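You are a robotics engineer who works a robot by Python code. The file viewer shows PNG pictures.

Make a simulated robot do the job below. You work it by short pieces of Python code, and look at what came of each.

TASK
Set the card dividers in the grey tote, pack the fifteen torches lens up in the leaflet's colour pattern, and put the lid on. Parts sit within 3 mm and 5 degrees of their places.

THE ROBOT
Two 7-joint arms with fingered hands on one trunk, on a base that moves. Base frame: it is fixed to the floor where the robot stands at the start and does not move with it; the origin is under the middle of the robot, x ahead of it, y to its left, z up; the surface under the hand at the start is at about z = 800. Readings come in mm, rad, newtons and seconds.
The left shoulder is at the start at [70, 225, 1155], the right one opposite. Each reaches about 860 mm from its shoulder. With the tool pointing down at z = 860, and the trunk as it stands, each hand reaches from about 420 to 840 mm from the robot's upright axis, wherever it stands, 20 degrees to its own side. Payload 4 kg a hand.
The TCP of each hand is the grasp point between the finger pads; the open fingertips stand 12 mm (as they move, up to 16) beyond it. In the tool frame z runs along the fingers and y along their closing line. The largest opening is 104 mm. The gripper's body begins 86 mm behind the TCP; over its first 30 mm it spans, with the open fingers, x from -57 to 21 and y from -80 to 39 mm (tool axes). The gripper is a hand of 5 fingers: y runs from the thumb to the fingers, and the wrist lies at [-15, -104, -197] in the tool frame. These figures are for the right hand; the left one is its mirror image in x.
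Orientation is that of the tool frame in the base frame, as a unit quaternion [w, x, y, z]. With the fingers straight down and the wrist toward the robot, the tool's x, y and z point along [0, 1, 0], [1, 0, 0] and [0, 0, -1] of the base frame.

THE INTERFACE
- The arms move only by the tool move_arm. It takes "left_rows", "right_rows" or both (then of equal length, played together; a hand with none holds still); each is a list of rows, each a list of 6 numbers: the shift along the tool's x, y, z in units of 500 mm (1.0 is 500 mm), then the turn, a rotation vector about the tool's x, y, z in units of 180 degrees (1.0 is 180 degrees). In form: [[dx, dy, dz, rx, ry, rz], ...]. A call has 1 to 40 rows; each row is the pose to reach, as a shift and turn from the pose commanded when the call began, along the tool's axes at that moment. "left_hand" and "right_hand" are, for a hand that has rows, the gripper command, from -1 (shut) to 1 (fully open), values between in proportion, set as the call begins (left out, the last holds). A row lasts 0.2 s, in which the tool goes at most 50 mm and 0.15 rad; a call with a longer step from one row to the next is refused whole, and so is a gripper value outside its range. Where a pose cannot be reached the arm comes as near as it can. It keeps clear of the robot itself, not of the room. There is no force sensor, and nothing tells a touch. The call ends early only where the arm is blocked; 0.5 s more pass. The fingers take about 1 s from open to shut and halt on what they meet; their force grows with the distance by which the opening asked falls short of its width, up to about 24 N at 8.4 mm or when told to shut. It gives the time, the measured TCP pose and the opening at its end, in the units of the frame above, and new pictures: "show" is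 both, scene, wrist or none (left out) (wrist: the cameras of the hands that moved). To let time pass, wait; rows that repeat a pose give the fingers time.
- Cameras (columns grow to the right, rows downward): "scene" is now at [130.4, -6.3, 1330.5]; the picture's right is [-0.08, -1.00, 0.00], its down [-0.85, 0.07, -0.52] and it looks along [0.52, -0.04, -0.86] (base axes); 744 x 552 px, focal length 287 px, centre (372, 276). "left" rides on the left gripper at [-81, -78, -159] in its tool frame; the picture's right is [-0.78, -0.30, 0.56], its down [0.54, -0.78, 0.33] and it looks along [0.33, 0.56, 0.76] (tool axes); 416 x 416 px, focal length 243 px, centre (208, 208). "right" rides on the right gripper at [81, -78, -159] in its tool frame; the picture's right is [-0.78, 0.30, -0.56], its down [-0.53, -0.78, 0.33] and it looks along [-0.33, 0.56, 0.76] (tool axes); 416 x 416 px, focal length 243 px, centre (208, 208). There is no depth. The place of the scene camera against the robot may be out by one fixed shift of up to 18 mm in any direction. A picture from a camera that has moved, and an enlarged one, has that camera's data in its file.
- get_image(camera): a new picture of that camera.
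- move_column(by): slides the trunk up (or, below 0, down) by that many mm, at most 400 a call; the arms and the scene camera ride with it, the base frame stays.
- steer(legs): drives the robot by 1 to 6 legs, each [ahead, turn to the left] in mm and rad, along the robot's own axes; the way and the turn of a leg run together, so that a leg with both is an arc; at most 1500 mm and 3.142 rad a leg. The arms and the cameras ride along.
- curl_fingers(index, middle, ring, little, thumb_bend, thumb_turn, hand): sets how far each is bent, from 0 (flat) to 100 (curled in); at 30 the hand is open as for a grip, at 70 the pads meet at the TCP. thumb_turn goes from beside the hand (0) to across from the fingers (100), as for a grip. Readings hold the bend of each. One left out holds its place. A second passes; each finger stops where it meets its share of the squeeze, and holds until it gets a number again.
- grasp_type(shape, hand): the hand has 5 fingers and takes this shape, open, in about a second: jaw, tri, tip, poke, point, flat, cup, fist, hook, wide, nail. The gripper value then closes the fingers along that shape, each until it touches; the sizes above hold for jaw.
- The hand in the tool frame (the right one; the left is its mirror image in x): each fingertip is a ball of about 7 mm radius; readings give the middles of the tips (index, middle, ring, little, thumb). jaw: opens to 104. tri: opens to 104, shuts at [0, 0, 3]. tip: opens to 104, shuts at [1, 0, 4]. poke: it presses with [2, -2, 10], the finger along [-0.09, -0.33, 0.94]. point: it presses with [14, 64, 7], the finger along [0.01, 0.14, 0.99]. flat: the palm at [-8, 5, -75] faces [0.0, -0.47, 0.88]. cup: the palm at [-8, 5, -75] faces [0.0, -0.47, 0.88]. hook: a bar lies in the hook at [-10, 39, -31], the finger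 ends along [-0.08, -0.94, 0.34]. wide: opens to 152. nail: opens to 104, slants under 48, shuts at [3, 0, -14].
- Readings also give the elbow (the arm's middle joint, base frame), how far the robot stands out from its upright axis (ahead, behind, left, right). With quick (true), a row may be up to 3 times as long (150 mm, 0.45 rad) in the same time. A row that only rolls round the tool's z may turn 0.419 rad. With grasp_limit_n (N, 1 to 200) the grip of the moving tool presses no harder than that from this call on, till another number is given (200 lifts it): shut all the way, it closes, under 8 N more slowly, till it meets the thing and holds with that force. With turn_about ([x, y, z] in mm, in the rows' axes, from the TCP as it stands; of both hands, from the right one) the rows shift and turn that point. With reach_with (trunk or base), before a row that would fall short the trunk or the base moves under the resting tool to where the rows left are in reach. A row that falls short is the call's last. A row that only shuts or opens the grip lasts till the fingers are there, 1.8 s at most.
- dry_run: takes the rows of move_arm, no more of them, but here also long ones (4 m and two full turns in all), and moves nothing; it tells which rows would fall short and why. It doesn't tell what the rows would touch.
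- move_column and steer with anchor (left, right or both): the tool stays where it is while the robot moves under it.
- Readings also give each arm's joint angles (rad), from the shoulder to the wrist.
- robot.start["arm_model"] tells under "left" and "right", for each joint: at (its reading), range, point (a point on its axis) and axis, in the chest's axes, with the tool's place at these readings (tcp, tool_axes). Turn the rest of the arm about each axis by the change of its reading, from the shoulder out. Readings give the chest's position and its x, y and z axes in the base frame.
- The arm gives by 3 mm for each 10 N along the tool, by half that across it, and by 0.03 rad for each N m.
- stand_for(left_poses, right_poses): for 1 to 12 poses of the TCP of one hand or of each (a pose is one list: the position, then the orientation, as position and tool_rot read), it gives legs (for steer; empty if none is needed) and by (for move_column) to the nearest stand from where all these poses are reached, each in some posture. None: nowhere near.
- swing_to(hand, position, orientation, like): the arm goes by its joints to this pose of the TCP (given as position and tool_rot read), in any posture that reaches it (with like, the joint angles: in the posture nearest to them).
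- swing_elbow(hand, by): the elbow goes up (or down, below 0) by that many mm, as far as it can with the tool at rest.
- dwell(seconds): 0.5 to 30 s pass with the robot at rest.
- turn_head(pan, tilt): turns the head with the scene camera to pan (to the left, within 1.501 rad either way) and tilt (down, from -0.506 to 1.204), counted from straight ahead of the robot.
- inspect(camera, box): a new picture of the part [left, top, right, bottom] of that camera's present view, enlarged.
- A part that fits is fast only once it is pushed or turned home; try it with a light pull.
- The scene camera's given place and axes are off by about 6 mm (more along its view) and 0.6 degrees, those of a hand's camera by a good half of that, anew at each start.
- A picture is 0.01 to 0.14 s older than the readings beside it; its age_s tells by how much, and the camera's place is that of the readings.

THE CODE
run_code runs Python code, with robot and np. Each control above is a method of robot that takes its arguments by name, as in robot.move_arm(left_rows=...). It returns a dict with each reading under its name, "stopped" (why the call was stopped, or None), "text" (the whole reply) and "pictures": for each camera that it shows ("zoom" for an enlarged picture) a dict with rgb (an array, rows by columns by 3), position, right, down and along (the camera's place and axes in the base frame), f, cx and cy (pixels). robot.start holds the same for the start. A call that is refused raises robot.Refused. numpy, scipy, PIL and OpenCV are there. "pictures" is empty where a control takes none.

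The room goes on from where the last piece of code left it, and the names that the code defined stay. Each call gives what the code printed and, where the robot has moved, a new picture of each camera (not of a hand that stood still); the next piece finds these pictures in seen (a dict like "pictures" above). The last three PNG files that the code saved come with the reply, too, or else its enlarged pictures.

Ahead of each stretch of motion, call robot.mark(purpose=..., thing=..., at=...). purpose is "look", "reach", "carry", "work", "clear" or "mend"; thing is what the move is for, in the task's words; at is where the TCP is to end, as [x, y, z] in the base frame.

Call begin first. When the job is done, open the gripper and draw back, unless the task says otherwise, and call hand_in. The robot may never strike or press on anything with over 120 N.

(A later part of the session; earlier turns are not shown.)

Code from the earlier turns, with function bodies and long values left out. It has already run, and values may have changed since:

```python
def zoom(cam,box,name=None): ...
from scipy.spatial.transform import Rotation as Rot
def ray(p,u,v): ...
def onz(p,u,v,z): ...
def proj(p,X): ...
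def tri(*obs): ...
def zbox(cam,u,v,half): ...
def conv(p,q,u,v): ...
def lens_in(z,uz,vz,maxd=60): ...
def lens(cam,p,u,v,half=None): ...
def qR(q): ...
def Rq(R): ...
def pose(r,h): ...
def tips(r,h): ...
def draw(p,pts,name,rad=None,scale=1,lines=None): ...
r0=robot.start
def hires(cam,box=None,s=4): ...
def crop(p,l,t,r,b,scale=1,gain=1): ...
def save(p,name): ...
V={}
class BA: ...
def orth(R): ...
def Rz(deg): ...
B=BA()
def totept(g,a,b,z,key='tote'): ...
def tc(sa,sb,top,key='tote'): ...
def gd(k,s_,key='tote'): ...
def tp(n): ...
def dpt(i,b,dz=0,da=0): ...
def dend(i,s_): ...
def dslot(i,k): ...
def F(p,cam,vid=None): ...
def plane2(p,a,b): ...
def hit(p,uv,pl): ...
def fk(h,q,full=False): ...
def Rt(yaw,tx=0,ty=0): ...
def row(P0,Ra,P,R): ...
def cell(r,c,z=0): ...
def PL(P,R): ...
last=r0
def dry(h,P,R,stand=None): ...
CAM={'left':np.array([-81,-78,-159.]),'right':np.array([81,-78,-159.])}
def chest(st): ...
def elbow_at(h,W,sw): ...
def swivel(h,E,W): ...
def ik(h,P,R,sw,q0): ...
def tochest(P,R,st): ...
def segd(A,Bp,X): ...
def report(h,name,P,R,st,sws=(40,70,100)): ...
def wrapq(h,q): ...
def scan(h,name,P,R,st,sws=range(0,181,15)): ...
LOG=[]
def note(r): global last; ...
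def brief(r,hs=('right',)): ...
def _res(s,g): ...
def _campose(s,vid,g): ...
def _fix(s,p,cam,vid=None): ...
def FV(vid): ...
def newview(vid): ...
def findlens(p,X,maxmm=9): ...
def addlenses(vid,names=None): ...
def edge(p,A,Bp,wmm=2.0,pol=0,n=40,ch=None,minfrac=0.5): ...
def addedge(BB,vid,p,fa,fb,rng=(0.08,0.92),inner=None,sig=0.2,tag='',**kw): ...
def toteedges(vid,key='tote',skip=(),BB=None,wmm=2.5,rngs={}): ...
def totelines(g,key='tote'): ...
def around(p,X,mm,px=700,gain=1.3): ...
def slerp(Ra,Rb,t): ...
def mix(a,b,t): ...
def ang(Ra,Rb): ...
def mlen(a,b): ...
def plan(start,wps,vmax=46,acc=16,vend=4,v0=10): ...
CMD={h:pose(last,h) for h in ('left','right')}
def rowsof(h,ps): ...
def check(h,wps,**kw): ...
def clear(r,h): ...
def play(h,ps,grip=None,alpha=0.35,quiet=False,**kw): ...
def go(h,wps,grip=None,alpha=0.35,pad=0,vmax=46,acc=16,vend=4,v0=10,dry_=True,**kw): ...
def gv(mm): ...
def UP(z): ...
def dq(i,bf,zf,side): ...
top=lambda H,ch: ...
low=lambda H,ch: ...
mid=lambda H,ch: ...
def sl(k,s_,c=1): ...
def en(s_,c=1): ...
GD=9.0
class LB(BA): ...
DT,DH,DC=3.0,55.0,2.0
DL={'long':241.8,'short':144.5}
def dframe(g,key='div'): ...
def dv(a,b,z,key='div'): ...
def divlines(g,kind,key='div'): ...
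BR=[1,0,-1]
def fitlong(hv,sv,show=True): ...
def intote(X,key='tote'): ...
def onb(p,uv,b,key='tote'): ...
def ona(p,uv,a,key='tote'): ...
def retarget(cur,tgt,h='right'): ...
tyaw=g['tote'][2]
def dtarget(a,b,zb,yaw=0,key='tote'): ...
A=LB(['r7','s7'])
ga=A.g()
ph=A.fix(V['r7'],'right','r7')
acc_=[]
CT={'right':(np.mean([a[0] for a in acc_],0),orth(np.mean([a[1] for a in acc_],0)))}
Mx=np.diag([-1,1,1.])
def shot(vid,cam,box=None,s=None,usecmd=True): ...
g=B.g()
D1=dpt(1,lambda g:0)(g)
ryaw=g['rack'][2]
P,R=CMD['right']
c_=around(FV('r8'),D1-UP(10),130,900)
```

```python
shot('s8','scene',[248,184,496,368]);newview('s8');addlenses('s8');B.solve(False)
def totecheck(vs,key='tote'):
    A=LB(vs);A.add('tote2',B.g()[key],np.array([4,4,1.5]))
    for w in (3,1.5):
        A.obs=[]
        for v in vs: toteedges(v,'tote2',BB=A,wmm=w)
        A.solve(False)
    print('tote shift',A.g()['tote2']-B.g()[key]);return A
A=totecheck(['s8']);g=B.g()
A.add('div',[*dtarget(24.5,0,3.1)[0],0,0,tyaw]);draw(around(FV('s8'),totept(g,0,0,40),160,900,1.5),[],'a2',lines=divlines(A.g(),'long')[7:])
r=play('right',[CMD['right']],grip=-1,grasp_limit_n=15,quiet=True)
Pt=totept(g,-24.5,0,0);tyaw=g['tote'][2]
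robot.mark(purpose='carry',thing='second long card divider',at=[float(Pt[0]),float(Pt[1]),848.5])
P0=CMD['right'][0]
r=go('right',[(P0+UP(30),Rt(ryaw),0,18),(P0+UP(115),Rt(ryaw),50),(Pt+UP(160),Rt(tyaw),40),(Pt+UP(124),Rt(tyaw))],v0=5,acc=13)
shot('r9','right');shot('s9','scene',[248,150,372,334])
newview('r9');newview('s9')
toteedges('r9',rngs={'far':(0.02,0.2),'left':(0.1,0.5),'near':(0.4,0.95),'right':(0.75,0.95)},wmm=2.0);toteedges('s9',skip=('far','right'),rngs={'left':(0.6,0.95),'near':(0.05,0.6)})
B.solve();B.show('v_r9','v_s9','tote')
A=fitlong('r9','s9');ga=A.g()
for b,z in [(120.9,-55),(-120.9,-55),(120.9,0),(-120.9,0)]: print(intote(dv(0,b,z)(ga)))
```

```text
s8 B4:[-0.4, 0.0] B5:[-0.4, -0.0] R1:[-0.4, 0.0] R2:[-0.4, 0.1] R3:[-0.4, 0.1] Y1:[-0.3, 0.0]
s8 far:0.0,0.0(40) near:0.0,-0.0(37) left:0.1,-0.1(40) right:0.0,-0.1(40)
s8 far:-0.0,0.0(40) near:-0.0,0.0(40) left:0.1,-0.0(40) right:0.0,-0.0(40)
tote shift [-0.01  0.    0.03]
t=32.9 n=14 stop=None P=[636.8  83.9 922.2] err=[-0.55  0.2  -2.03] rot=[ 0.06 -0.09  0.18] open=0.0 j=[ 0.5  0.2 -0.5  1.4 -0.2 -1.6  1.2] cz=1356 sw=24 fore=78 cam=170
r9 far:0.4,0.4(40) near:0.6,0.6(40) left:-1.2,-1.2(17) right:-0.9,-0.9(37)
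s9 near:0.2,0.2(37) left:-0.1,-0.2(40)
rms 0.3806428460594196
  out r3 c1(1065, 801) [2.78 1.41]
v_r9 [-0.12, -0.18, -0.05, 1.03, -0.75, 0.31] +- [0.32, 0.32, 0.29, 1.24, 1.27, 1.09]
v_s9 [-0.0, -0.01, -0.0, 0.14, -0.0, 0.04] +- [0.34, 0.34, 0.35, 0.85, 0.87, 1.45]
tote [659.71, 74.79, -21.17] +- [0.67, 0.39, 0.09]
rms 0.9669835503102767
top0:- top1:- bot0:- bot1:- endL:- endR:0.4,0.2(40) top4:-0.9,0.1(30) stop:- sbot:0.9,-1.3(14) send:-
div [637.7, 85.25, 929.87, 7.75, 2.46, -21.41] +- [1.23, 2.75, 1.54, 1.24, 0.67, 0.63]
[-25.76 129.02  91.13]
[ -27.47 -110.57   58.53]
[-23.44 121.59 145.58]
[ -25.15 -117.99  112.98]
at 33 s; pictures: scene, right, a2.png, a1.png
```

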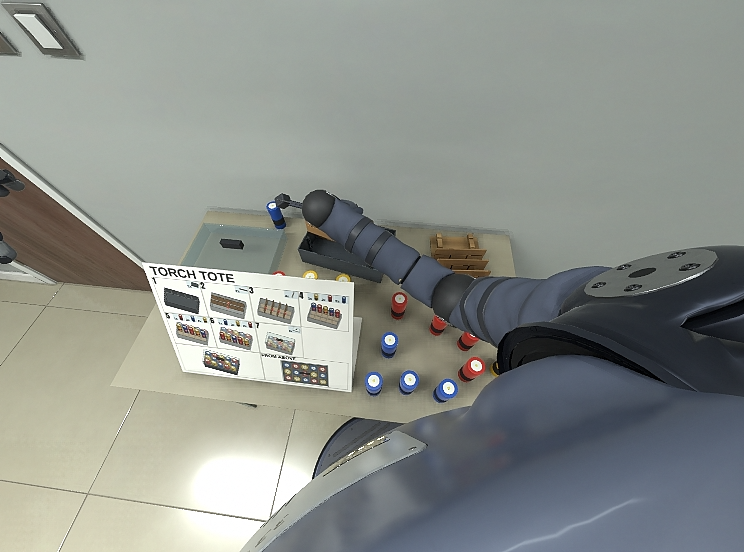

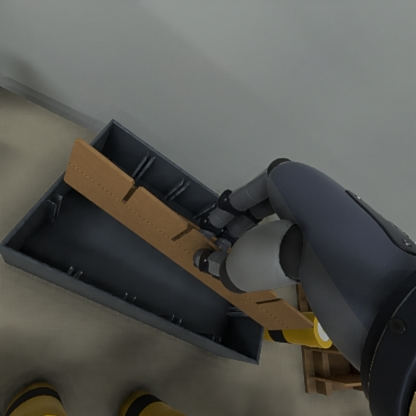

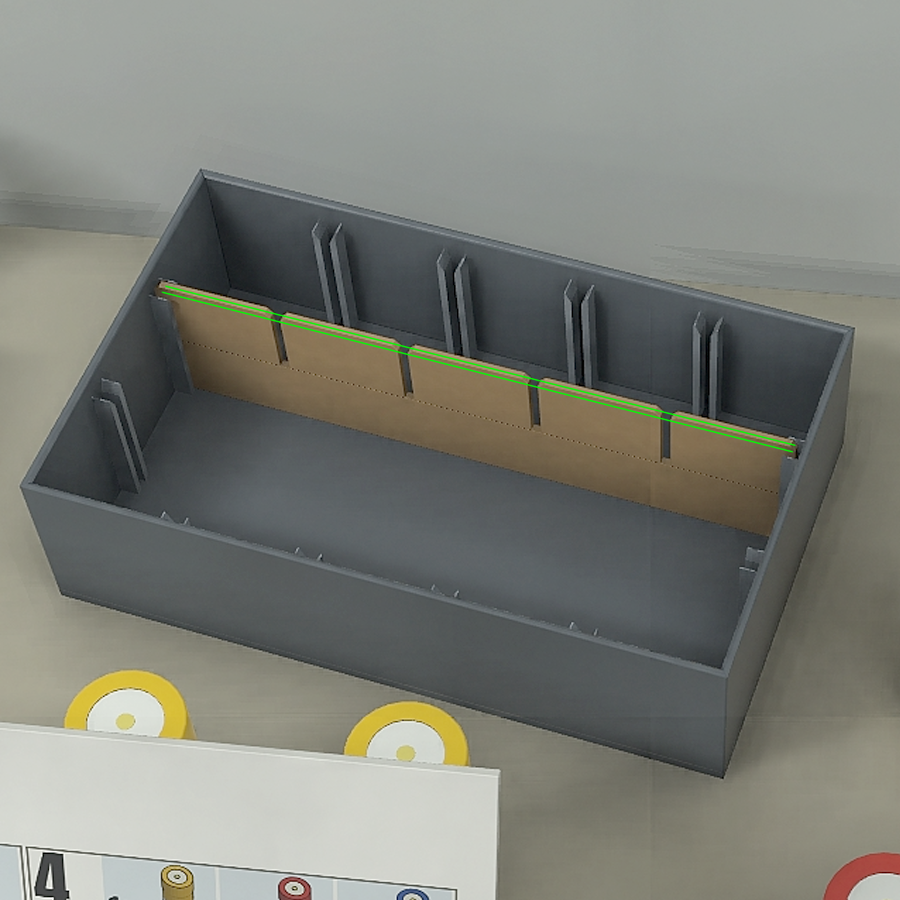

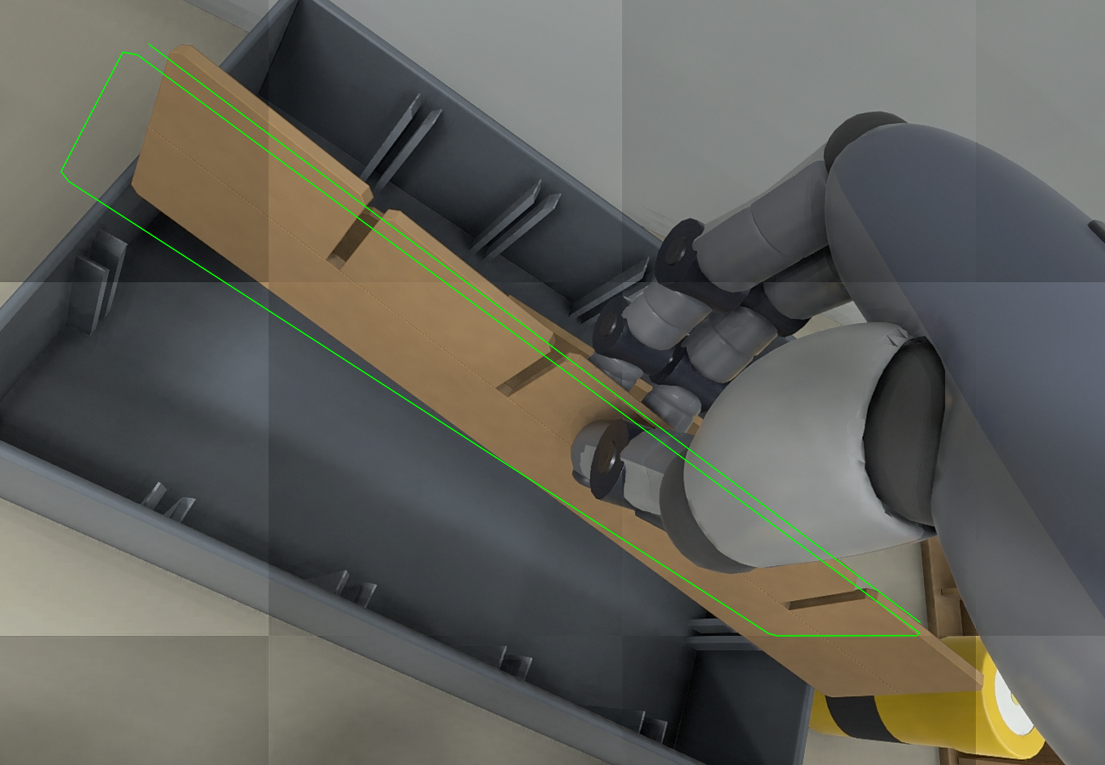

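```python
brief(last)
def brownmask(p):
    im=p['rgb'].astype(np.float32);r_,g_,b_=im[...,0],im[...,1],im[...,2]
    return ((r_>1.12*g_)&(r_<1.55*g_)&(g_>1.15*b_)&(g_<1.9*b_)&(r_>45))
def fitlong2(hv,sv,picks,cp):
    P,R=pose(last,'right');yaw=np.degrees(np.arctan2(R[1,1],R[0,1]))
    A=LB([hv,sv]);A.add('div',[*(P+UP(GD+0.3)),0,0,yaw],np.array([3,3,3,5,5,8.]))
    L=DL['long']/2
    A.extra.append(lambda g:(dframe(g)[1].T@(P+R@[0,-0.2,3.3]-dframe(g)[0]))[0]/0.9)
    for uv,X in picks: A.ob(hv,cp,uv,dv(*X),0.6,str(uv))
    A.solve();A.show('div')
    for it,w in enumerate((3.0,1.5)):
        A.obs=[];ph=A.fix(V[hv],'right',hv);ps=A.fix(V[sv],'scene',sv);C=dv(0,0,-27)(A.g());o=[]
        def E(vid,p,a,b,tag,rng=(0.05,0.95),ww=w): o.append(addedge(A,vid,p,dv(*a),dv(*b),rng=rng,inner=C,tag=tag,wmm=ww,ch=BR,pol=-1,sig=0.25))
        E(hv,ph,(DT/2,L-3,0),(DT/2,78,0),'top0');E(hv,ph,(DT/2,69,0),(DT/2,40,0),'top1')
        E(hv,ph,(-DT/2,L-3,-DH),(-DT/2,10,-DH),'bot0');E(hv,ph,(-DT/2,-65,-DH),(-DT/2,3-L,-DH),'bot1')
        E(hv,ph,(-DT/2,L,-3),(-DT/2,L,3-DH),'endL');E(hv,ph,(-DT/2,-L,-25),(-DT/2,-L,3-DH),'endR');E(hv,ph,(DT/2,-78,0),(DT/2,3-L,0),'top4')
        E(sv,ps,(DT/2,L-3,0),(DT/2,100,0),'stop');E(sv,ps,(-DT/2,L-3,-DH),(-DT/2,50,-DH),'sbot');E(sv,ps,(-DT/2,L,-3),(-DT/2,L,3-DH),'send')
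        A.solve(it==1)
    print(' '.join(o));A.show('div');ga=A.g()
    draw(crop(A.fix(V[hv],'right',hv),100,500,1400,1400,0.85,1.3),[],'a1',lines=divlines(ga,'long'))
    draw(around(A.fix(V[sv],'scene',sv),dv(0,90,-27)(ga),70,600),[],'a2',lines=divlines(ga,'long'))
    return A
cp=crop(FV('r9'),100,500,1400,1400,0.85);L=120.9
A=fitlong2('r9','s9',[((169,53),(-1.5,L,-2)),((131,186),(-1.5,L,-53)),((830,697),(-1.5,-L,-53)),((982,688),(-1.5,-L,-2)),((327,261),(-1.5,75.8,-27.5)),((340,269),(-1.5,71.6,-27.5)),((497,389),(-1.5,26.7,-27.5)),((508,396),(-1.5,22.5,-27.5))],cp);ga=A.g()
for b,z in [(120.9,-55),(-120.9,-55),(120.9,0),(-120.9,0)]: print(intote(dv(0,b,z)(ga)))
```

```text
t=32.9 stop=None chest=[0.2, -0.3, 1355.8] base=[0.5, -2.9, 0.5]
 right P=[636.8, 83.9, 922.2] q=[0.0, 0.824, 0.566, 0.001] open=0.0 tri bend=[70.0, 71.0, 100.0, 100.0, 70.0, 100.0]
  j=[0.48, 0.202, -0.464, 1.422, -0.237, -1.567, 1.23] elbow=[340.0, -134.2, 1074.5]
  tips=[[7.5, 6.9, 4.3], [-10.0, 3.7, 4.7], [-25.2, -3.9, -65.0], [-36.7, -5.8, -69.4], [-0.3, -7.8, 3.1]]
rms 0.7518470341224288
div [637.95, 83.77, 932.23, -0.79, 4.69, -28.21] +- [0.43, 0.31, 0.51, 0.29, 0.59, 0.18]
rms 0.22357085335089608
top0:0.0,-0.1(40) top1:-0.0,-0.0(40) bot0:0.1,0.0(40) bot1:0.0,0.0(39) endL:0.1,-0.1(40) endR:-0.0,0.1(21) top4:0.0,0.0(25) stop:- sbot:0.1,-0.0(40) send:0.4,-0.3(39)
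div [638.22, 84.07, 932.0, -0.97, 4.75, -28.46] +- [0.53, 0.32, 0.55, 0.28, 0.23, 0.17]
[-12.77 120.46  74.55]
[ -43.28 -119.37   78.65]
[ -8.14 120.81 129.35]
[ -38.64 -119.03  133.46]
at 33 s; pictures: a1.png, a2.png
```

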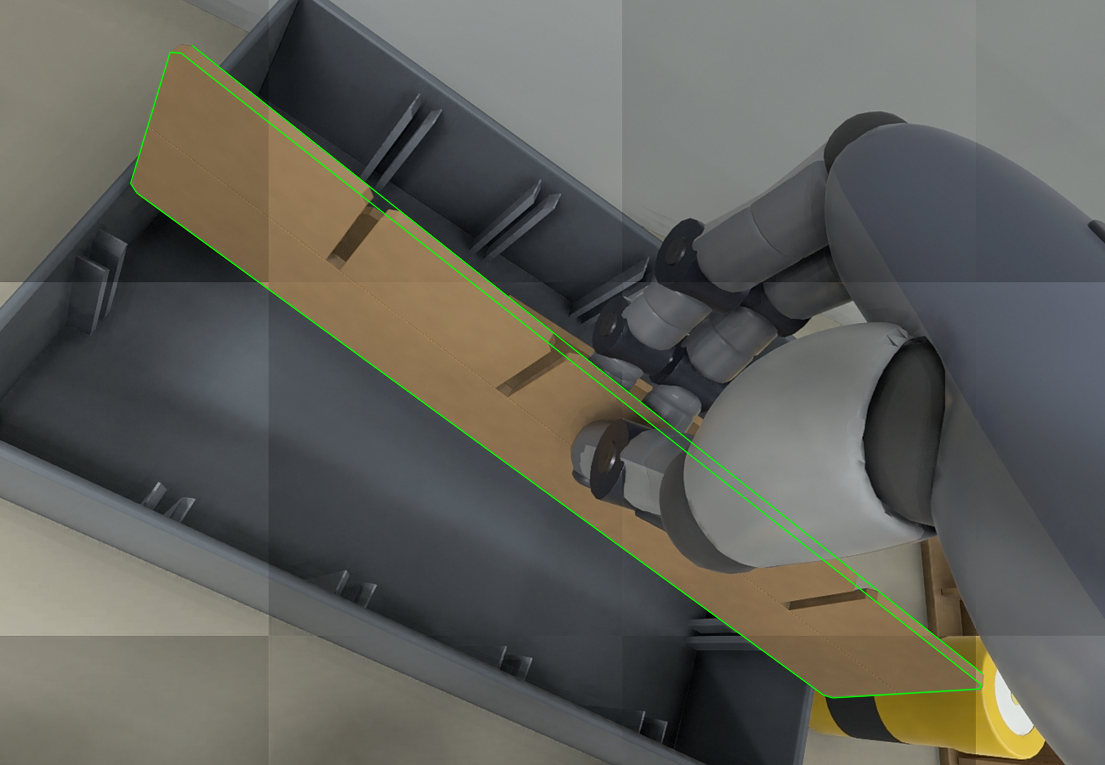

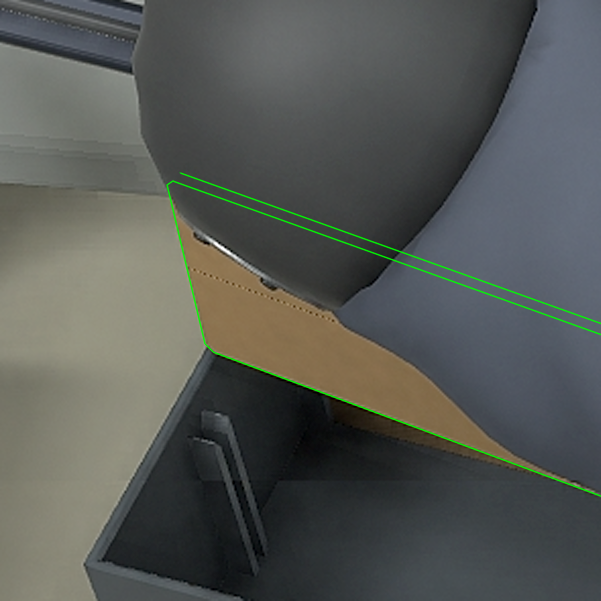

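```python
cur=dframe(ga)
w1=retarget(cur,dtarget(-24.5,0,70));wf=retarget(cur,dtarget(-24.5,0,3))
ST=(0,0,28.7,200)
scan('right','final',*wf,ST,range(15,91,15))
r=note(robot.swing_elbow(hand='right',by=55));print(r['right_elbow'],clear(r,'right'),pose(r,'right')[0]-CMD['right'][0])
r=go('right',[(*w1,0,14)],alpha=0,v0=5,acc=8,vend=3)
shot('r10','right');shot('s10','scene',[248,150,372,334])
def fitlong3(hv,sv,init,tote=True):
    P,R=pose(last,'right');vs=[hv,sv]
    A=LB(vs);A.add('div',init,np.array([3,3,3,5,5,8.]))
    L=DL['long']/2
    for it,w in enumerate((5,2.5,1.5)):
        A.obs=[];ph=A.fix(V[hv],'right',hv);ps=A.fix(V[sv],'scene',sv);C=dv(0,0,-27)(A.g());o=[]
        def E(vid,p,a,b,tag,rng=(0.05,0.95),ww=w): o.append(addedge(A,vid,p,dv(*a),dv(*b),rng=rng,inner=C,tag=tag,wmm=ww,ch=BR,pol=-1,sig=0.25))
        E(hv,ph,(DT/2,L-3,0),(DT/2,78,0),'top0');E(hv,ph,(DT/2,69,0),(DT/2,45,0),'top1')
        E(hv,ph,(-DT/2,L-3,-DH),(-DT/2,10,-DH),'bot0');E(hv,ph,(-DT/2,-65,-DH),(-DT/2,3-L,-DH),'bot1')
        E(hv,ph,(-DT/2,L,-3),(-DT/2,L,3-DH),'endL');E(hv,ph,(-DT/2,-L,-25),(-DT/2,-L,3-DH),'endR');E(hv,ph,(DT/2,-78,0),(DT/2,3-L,0),'top4')
        E(sv,ps,(-DT/2,L-3,-DH),(-DT/2,50,-DH),'sbot');E(sv,ps,(-DT/2,L,-25),(-DT/2,L,3-DH),'send')
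        if it>0:
            toteedges(hv,BB=A,rngs={'far':(0.02,0.2),'left':(0.1,0.5),'near':(0.4,0.95),'right':(0.75,0.95)},wmm=2.0);toteedges(sv,BB=A,skip=('far','right'),rngs={'left':(0.75,0.95),'near':(0.05,0.6)})
        A.solve(it==2)
    print(' '.join(o));A.show('div');ga=A.g()
    draw(crop(A.fix(V[hv],'right',hv),0,400,1400,1500,0.8,1.3),[],'a1',lines=divlines(ga,'long')+totelines(ga)[4:])
    return A
A=fitlong3('r10','s10',[*dtarget(-24.5,0,70)[0],0,0,tyaw]);ga=A.g();brief(last)
for b,z in [(120.9,-55),(-120.9,-55),(120.9,0),(-120.9,0)]: print(intote(dv(0,b,z)(ga)))
```

```text
final     L= 537 Wc=[ 498. -163. -317.] cam 158 wr 112 : 15:0.5/56 30:0.6/69 45:0.7/81 60:0.7/91 75:0.7/99 90:0.7/105
[408.6, -179.5, 1126.6] sw=52 fore=118 cam=172 [ 1.34 -1.77 -1.82]
t=35.3 n=5 stop=None P=[636.9  82.8 915.3] err=[ 0.34 -0.29 -1.76] rot=[-0.13  0.02  0.02] open=0.0 j=[ 0.6  0.5 -1.   1.5  0.1 -1.5  1.5] cz=1356 sw=55 fore=103 cam=145
r10 far:0.3,0.3(40) near:-0.1,-0.1(40) left:-0.2,-0.2(26) right:0.2,0.3(40)
s10 near:-0.3,-0.4(36) left:0.6,0.6(40)
r10 far:0.1,0.0(40) near:-0.0,-0.0(40) left:-0.0,-0.0(26) right:-0.0,0.1(40)
s10 near:-0.1,-0.1(36) left:0.2,0.1(40)
rms 0.6501334755087705
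top0:-0.2,-0.1(28) top1:-0.1,-0.0(40) bot0:0.6,0.1(40) bot1:-0.1,-0.3(40) endL:0.3,-0.4(40) endR:-0.2,0.3(40) top4:0.3,0.1(40) sbot:0.4,0.5(40) send:-0.1,-0.5(40)
div [636.25, 81.67, 926.69, -1.37, 0.01, -21.92] +- [0.63, 0.47, 0.58, 0.36, 0.25, 0.25]
t=35.3 stop=None chest=[0.2, -0.2, 1355.7] base=[0.5, -2.9, 0.5]
 right P=[636.9, 82.8, 915.3] q=[0.032, 0.786, 0.616, 0.028] open=0.0 tri bend=[70.0, 71.0, 100.0, 100.0, 70.0, 100.0]
  j=[0.649, 0.483, -0.956, 1.482, 0.058, -1.499, 1.525] elbow=[403.2, -193.0, 1125.7]
  tips=[[7.5, 6.9, 4.3], [-14.4, 3.9, 3.0], [-25.2, -3.9, -65.0], [-36.7, -5.8, -69.4], [-1.3, -6.7, 3.1]]
[-22.8  117.49  68.23]
[ -25.97 -124.22   73.99]
[-22.77 118.8  123.22]
[ -25.94 -122.91  128.98]
at 35 s; pictures: scene, right, a1.png
```

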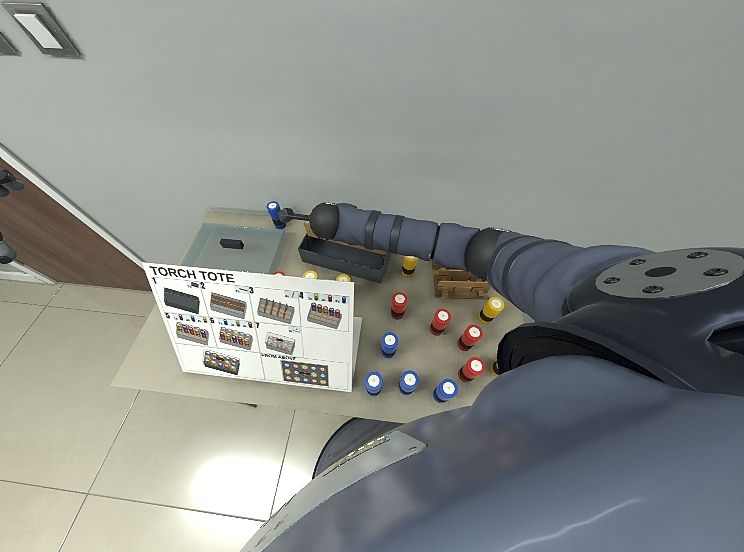

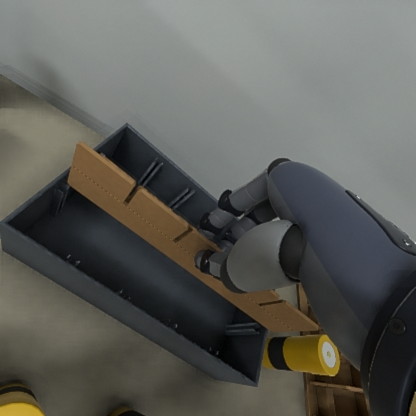

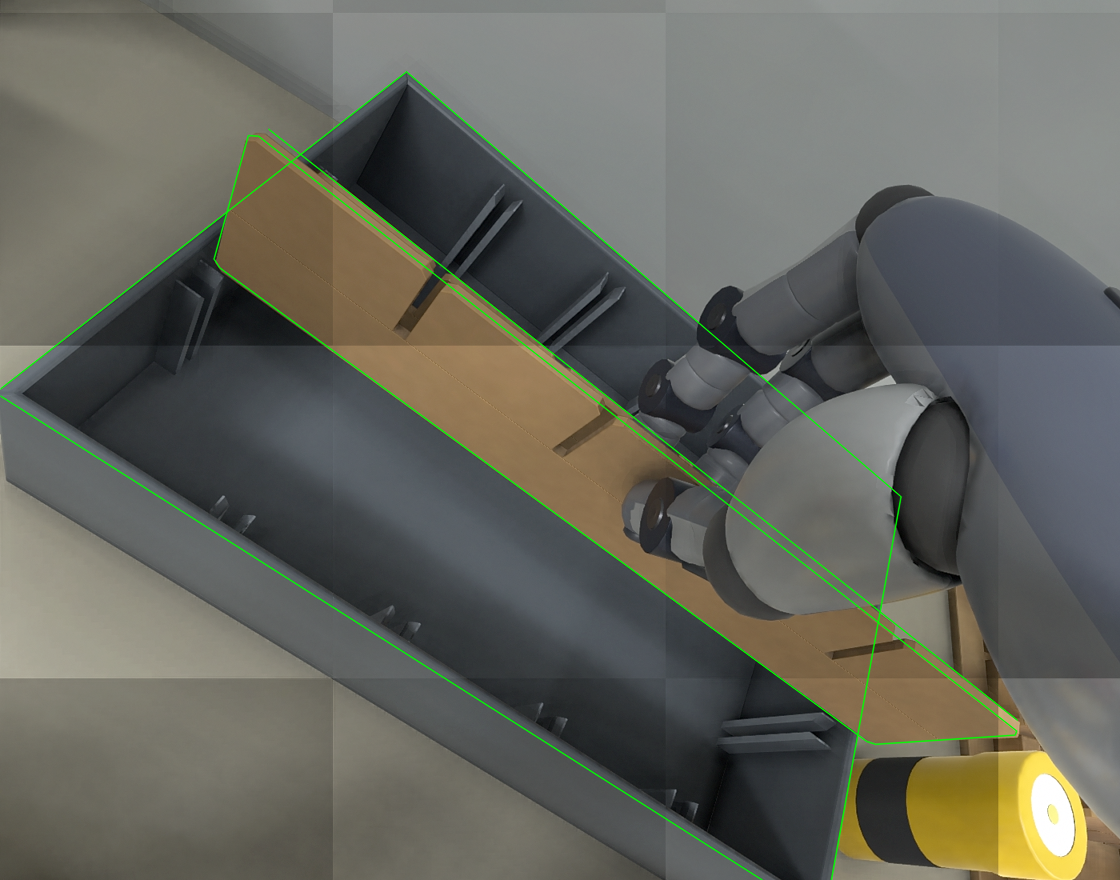

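```python
ph=A.fix(V['r10'],'right','r10');ps=A.fix(V['s10'],'scene','s10')
e1=around(ph,dv(0,92,-35)(ga),52,900,1.4);save(e1,'a1')
e2=around(ph,dv(0,-95,-35)(ga),45,900,1.4);save(e2,'a2')
e3=around(ps,dv(0,90,-45)(ga),65,800,1.4);draw(e3,[],'a3',lines=divlines(ga,'long')[:3])
```

```text
at 35 s; pictures: a1.png, a2.png, a3.png
```

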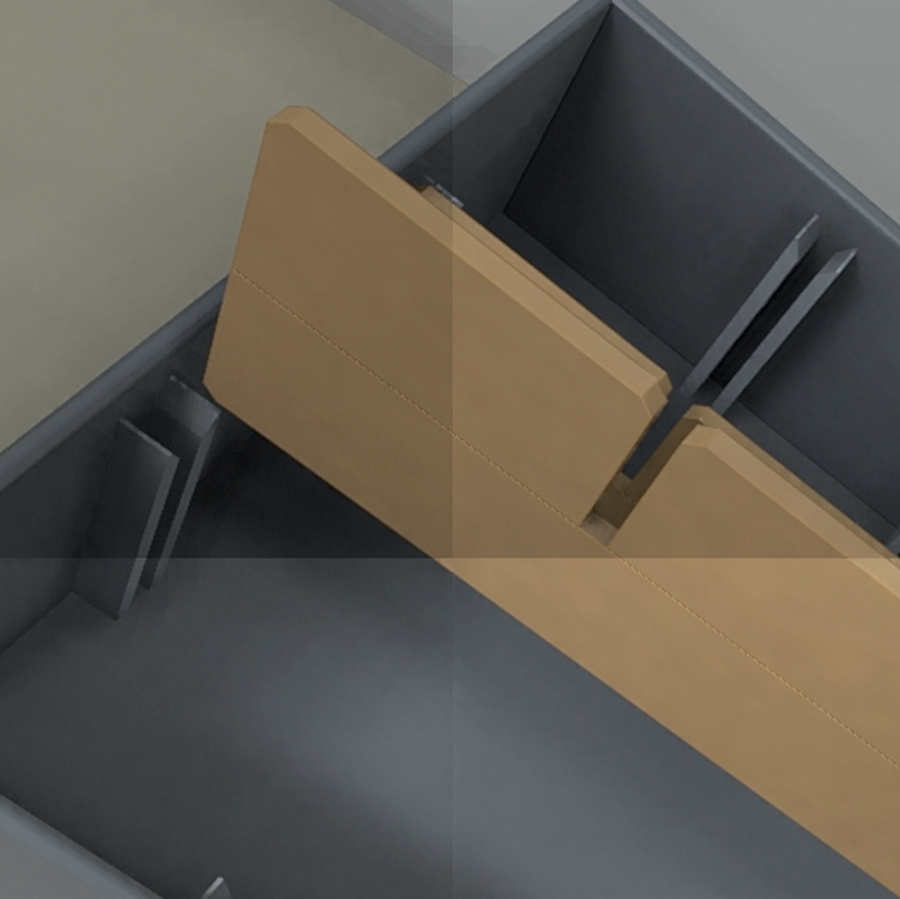

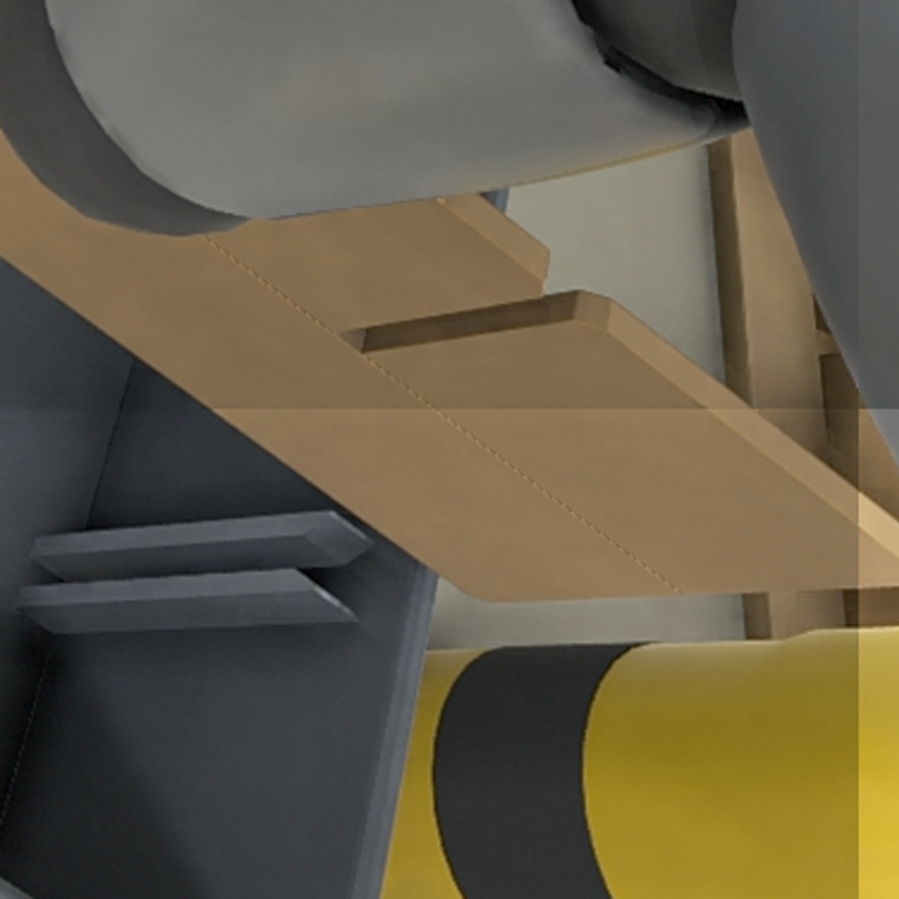

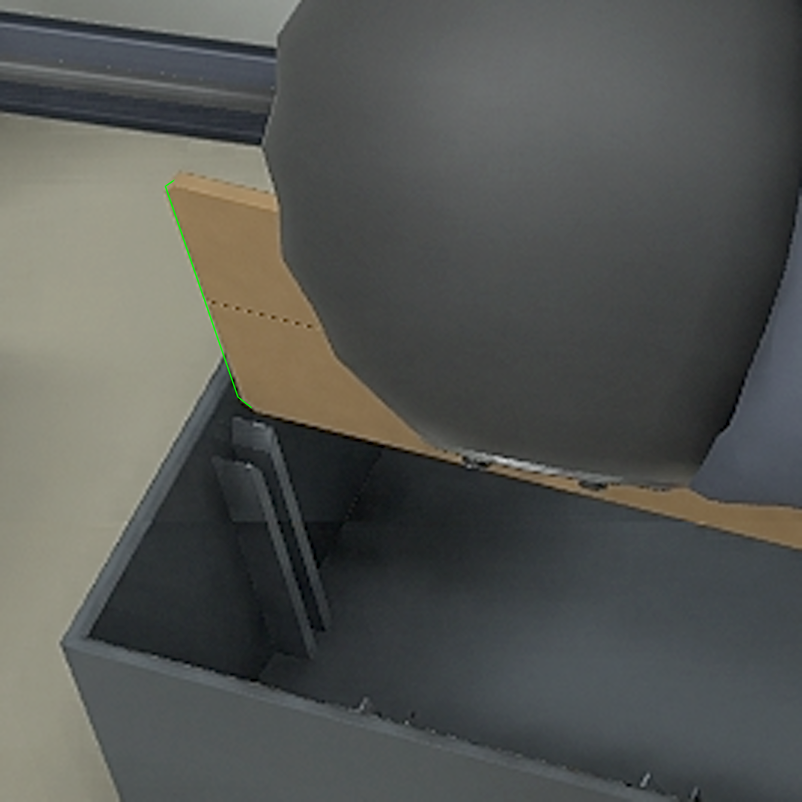

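```python
shot('s10','scene',[248,150,496,334])
A.obs=[o for o in A.obs if o[4] not in ('top0','top1')]
L=120.9
for uv,X in [((267,123),(-1.5,L,-2)),((290,124),(-1.5,L-2,0)),((309,106),(1.5,L-2,0)),((231,269),(-1.5,L,-27.5)),((204,383),(-1.5,L,-53)),((216,403),(-1.5,L-2,-55)),((582,526),(-1.5,75.8,-27.5)),((609,545),(-1.5,71.7,-27.5)),((645,398),(-1.5,77.8,0)),((709,448),(-1.5,69.7,0))]: A.ob('r10',e1,uv,dv(*X),0.35,str(uv))
for uv,X in [((337,335),(-1.5,-71.7,-27.5)),((362,353),(-1.5,-75.8,-27.5)),((684,595),(-1.5,-L,-27.5)),((542,281),(-1.5,-69.7,0)),((549,254),(1.5,-69.7,0)),((607,331),(-1.5,-77.8,0)),((612,301),(1.5,-77.8,0)),((487,602),(-1.5,-L,-53))]: A.ob('r10',e2,uv,dv(*X),0.35,str(uv))
ps=A.fix(V['s10'],'scene','s10');C=dv(0,0,-27)(A.g())
print(addedge(A,'s10',ps,dv(1.5,L-3,0),dv(1.5,102,0),inner=C,tag='stop',wmm=2,ch=BR,pol=-1,sig=0.25),addedge(A,'s10',ps,dv(-1.5,20,-55),dv(-1.5,-110,-55),inner=C,tag='sbot2',wmm=2,ch=BR,pol=-1,sig=0.25))
A.solve();A.show('div','v_r10','v_s10');ga=A.g()
for b,z in [(120.9,-55),(-120.9,-55),(120.9,0),(-120.9,0)]: print(intote(dv(0,b,z)(ga)))
ph=A.fix(V['r10'],'right','r10');ps=A.fix(V['s10'],'scene','s10')
e1=around(ph,dv(0,92,-35)(A.g()),52,900,1.4)
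draw(around(ps,dv(0,0,-45)(ga),150,1100,1.4),[],'a3',lines=divlines(ga,'long'))
```

```text
stop:0.8,0.7(40) sbot2:0.0,-0.4(40)
rms 0.5603754653460382
div [635.59, 81.5, 926.31, -1.47, -0.71, -21.73] +- [0.24, 0.21, 0.2, 0.12, 0.16, 0.09]
v_r10 [0.1, -0.08, -0.41, -0.14, -0.18, 0.27] +- [0.4, 0.4, 0.2, 1.28, 1.43, 0.88]
v_s10 [-0.02, -0.01, 0.01, 0.22, -0.12, -0.28] +- [0.57, 0.57, 0.59, 0.76, 0.76, 1.65]
[-23.06 116.99  67.64]
[ -25.44 -124.72   73.83]
[-23.72 118.4  122.62]
[ -26.1  -123.31  128.81]
at 35 s; pictures: a3.png
```

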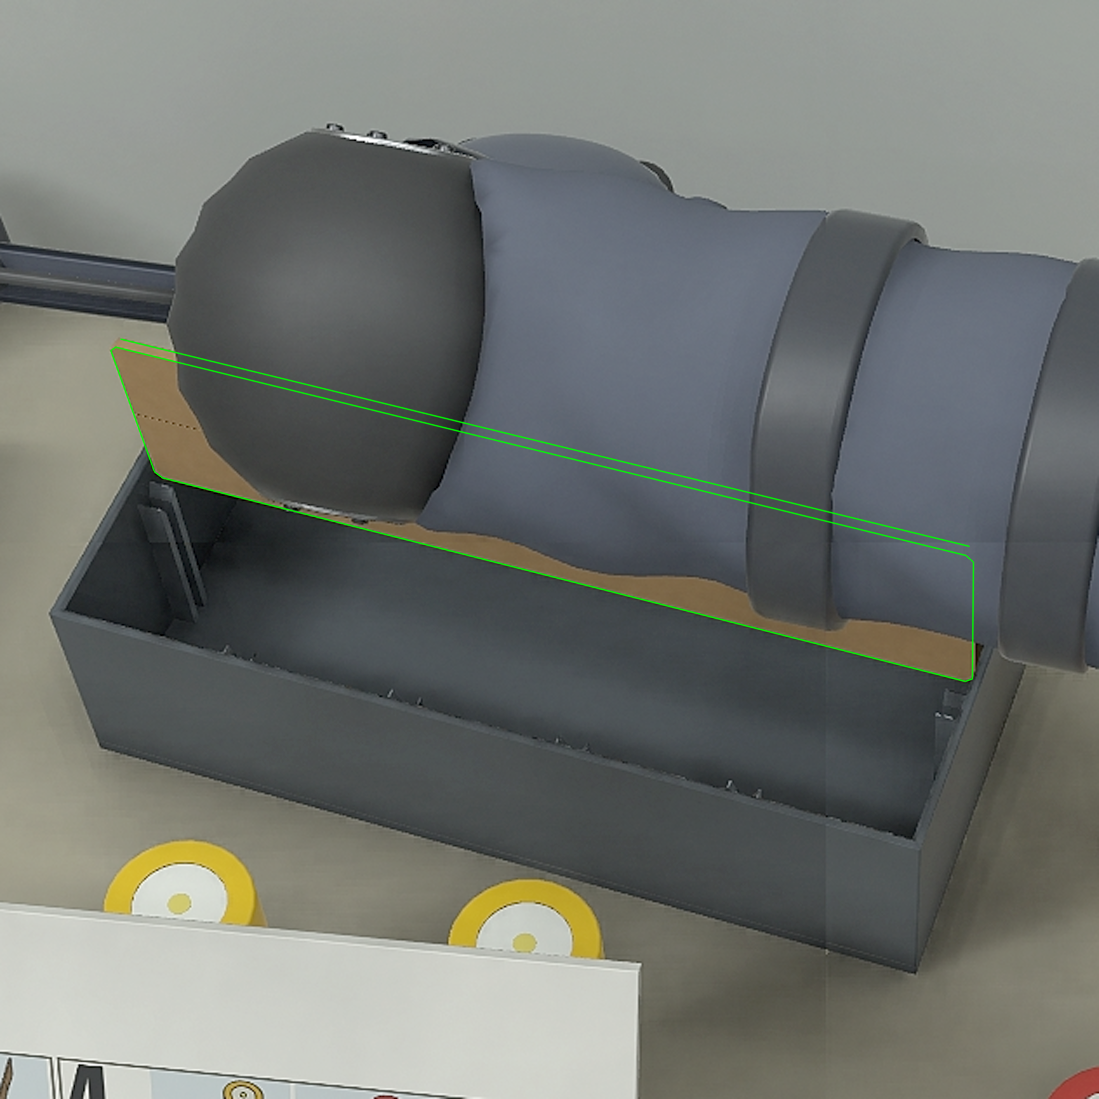

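```python
cur=dframe(ga)
w1=retarget(cur,dtarget(-24.5,0.5,69));w2=retarget(cur,dtarget(-24.5,0.5,42))
r=go('right',[(*w1,0,6),(*w2,0,9)],alpha=0,v0=5,acc=8,vend=4);brief(r)
shot('r11','right');shot('s11','scene',[248,184,496,334])
A=LB(['r11']);A.add('div',[*dtarget(-24.5,0,42)[0],0,0,tyaw])
draw(crop(FV('r11'),0,400,1400,1500,0.8,1.4),[],'a1',lines=divlines(A.g(),'long')+totelines(B.g())[4:])
```

```text
t=36.9 n=5 stop=None P=[636.4  84.3 890.3] err=[-1.57 -1.67  1.91] rot=[-0.17  0.28 -0.05] open=0.0 j=[ 0.6  0.5 -1.   1.4  0.  -1.4  1.5] cz=1356 sw=54 fore=96 cam=147
t=36.9 stop=None chest=[0.2, -0.2, 1355.7] base=[0.5, -2.9, 0.5]
 right P=[636.4, 84.3, 890.3] q=[0.019, 0.784, 0.619, 0.034] open=0.0 tri bend=[70.0, 71.0, 100.0, 100.0, 70.0, 100.0]
  j=[0.62, 0.464, -0.956, 1.414, 0.038, -1.407, 1.548] elbow=[394.9, -191.2, 1114.2]
  tips=[[8.1, 6.9, 3.3], [-7.7, 4.2, 4.3], [-25.2, -3.9, -65.0], [-36.7, -5.8, -69.4], [-2.5, -8.2, 3.7]]
at 37 s; pictures: scene, right, a1.png
```

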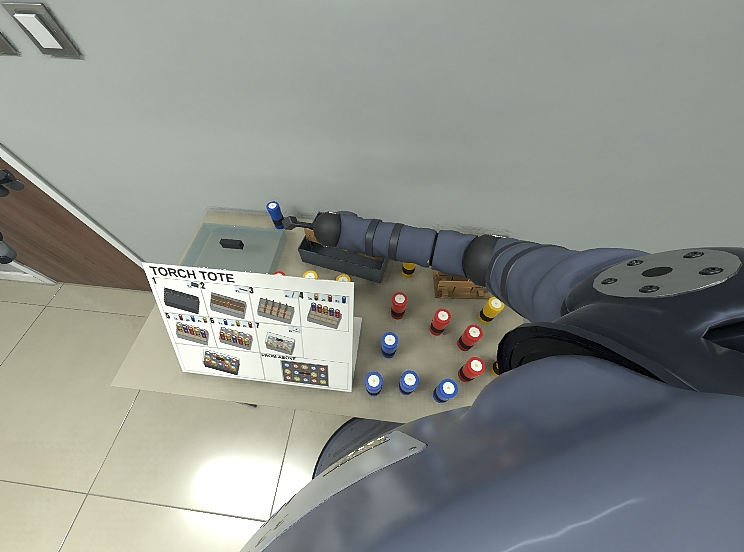

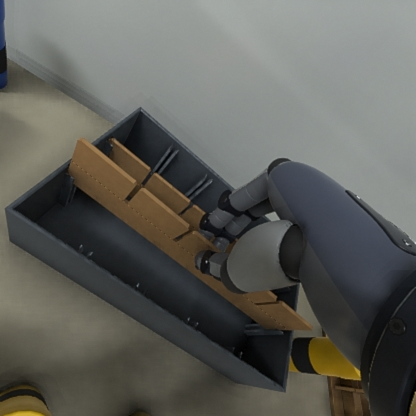

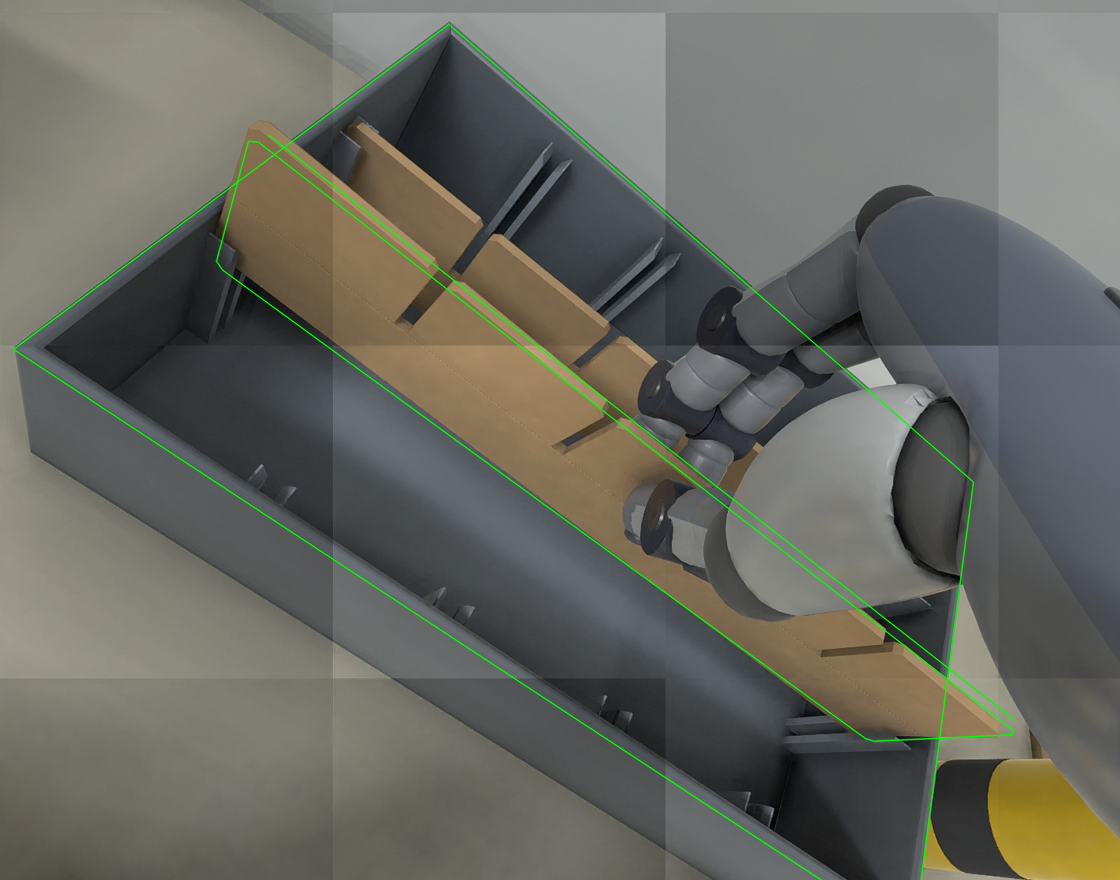

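```python
g=B.g();ph=FV('r11');ps=FV('s11')
e1=around(ph,totept(g,-24.5,105,60),45,800,1.5);save(e1,'a1')
e2=around(ph,totept(g,-24.5,-110,55),45,800,1.5);save(e2,'a2')
e3=around(ps,totept(g,-24.5,0,50),150,1100,1.5);draw(e3,[],'a3',lines=totelines(g)[4:])
```

```text
at 37 s; pictures: a1.png, a2.png, a3.png
```

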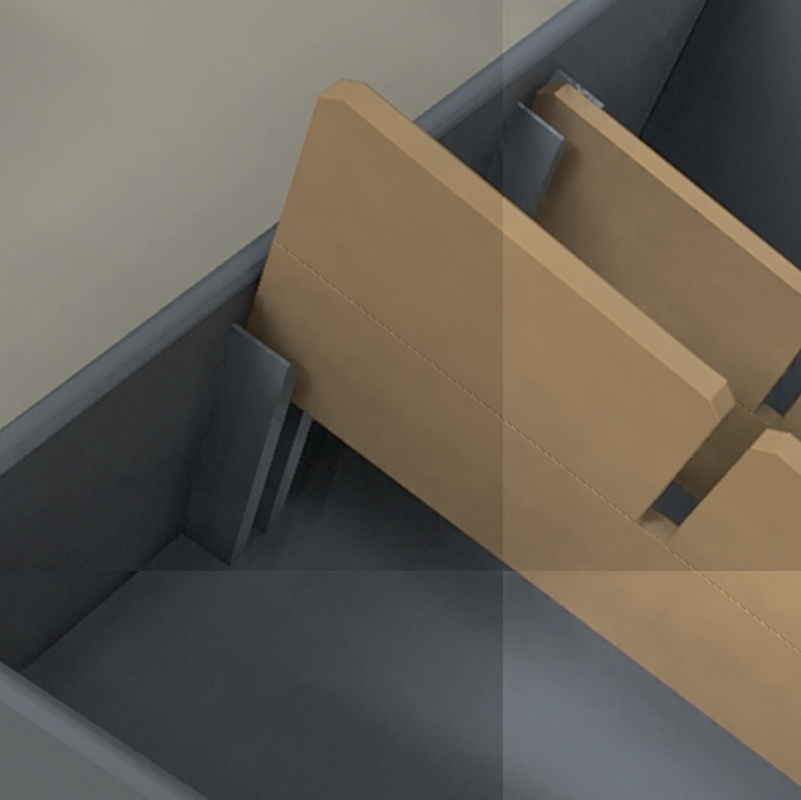

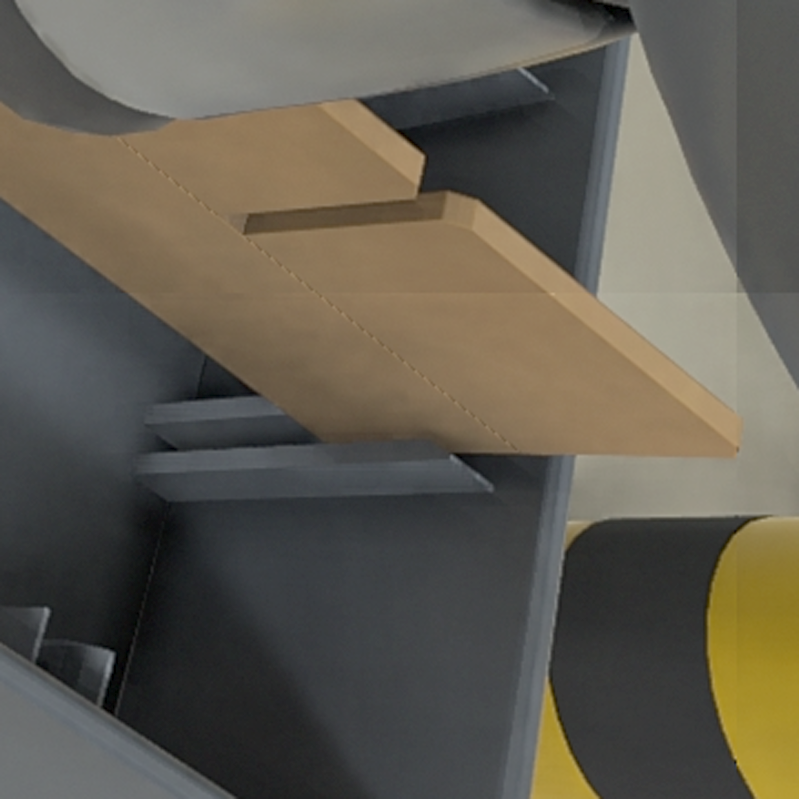

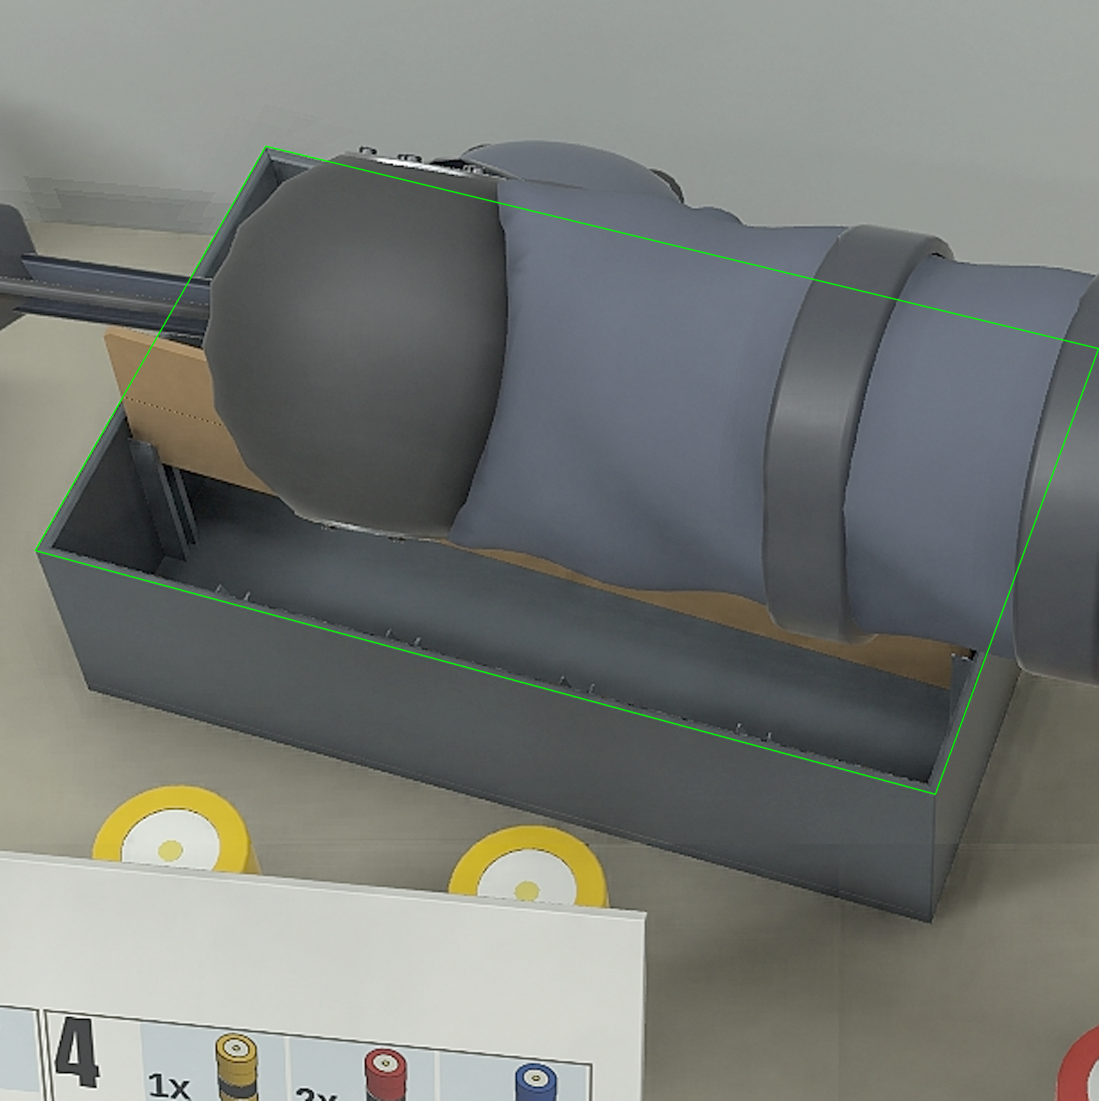

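```python
print('seam L',ona(e1,(276,242),-26),'top L',ona(e1,(319,97),-26),'seam R',ona(e2,(517,448),-26),'top R',ona(e2,(737,457),-26),'slot0',ona(e1,(652,533),-26),'slot3',ona(e2,(234,225),-26))
print('guide tips',ona(e1,(233,324),-28.8),ona(e2,(493,490),-28.8))
```

```text
seam L [-26.   122.02  73.55] top L [-26.   121.51  98.78] seam R [ -26.   -118.29   64.74] top R [ -26.   -122.17   89.72] slot0 [-26.    74.45  72.28] slot3 [-26.   -72.64  66.71]
guide tips [-28.8  122.74  59.2 ] [ -28.8  -121.52   59.11]
at 37 s; pictures: none, as the robot has not moved
```

```python
cur=(totept(g,-24.5,0.5,96.7),Rz(tyaw)@Rot.from_rotvec(np.radians([2.0,0,0])).as_matrix())
w1=retarget(cur,dtarget(-24.5,0,34));w2=retarget(cur,dtarget(-24.5,0,3.8))
r=go('right',[(*w1,0,7),(*w2,0,12)],alpha=0,v0=4,acc=8,vend=3);print(r['right_fingertips'])
robot.mark(purpose='clear',thing='second long card divider',at=[float(x) for x in w2[0]+UP(60)])
r=play('right',[CMD['right']],grip=gv(15),alpha=0.2)
shot('r12','right')
A=LB(['r12']);A.add('div',[*dtarget(-24.5,0,3.8)[0],0,0,tyaw])
draw(crop(FV('r12'),0,300,1400,1500,0.75,1.4),[],'a1',lines=divlines(A.g(),'long')+totelines(B.g())[4:])
```

```text
t=38.2 n=5 stop=None P=[636.7  84.  851. ] err=[-0.98 -1.21  0.57] rot=[-0.21  0.11  0.09] open=0.0 j=[ 0.6  0.4 -1.   1.3  0.  -1.3  1.6] cz=1356 sw=54 fore=88 cam=159
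[[8.1, 6.9, 3.3], [-7.9, 4.6, 3.3], [-25.2, -3.9, -65.0], [-36.7, -5.8, -69.4], [-0.9, -8.3, 3.6]]
t=39.7 n=1 stop=None P=[636.6  84.2 850.8] err=[-1.08 -1.01  0.37] rot=[-0.21  0.11  0.09] open=15.5 j=[ 0.6  0.4 -1.   1.3  0.  -1.3  1.6] cz=1356 sw=54 fore=89 cam=159
at 40 s; pictures: scene, right, a1.png
```

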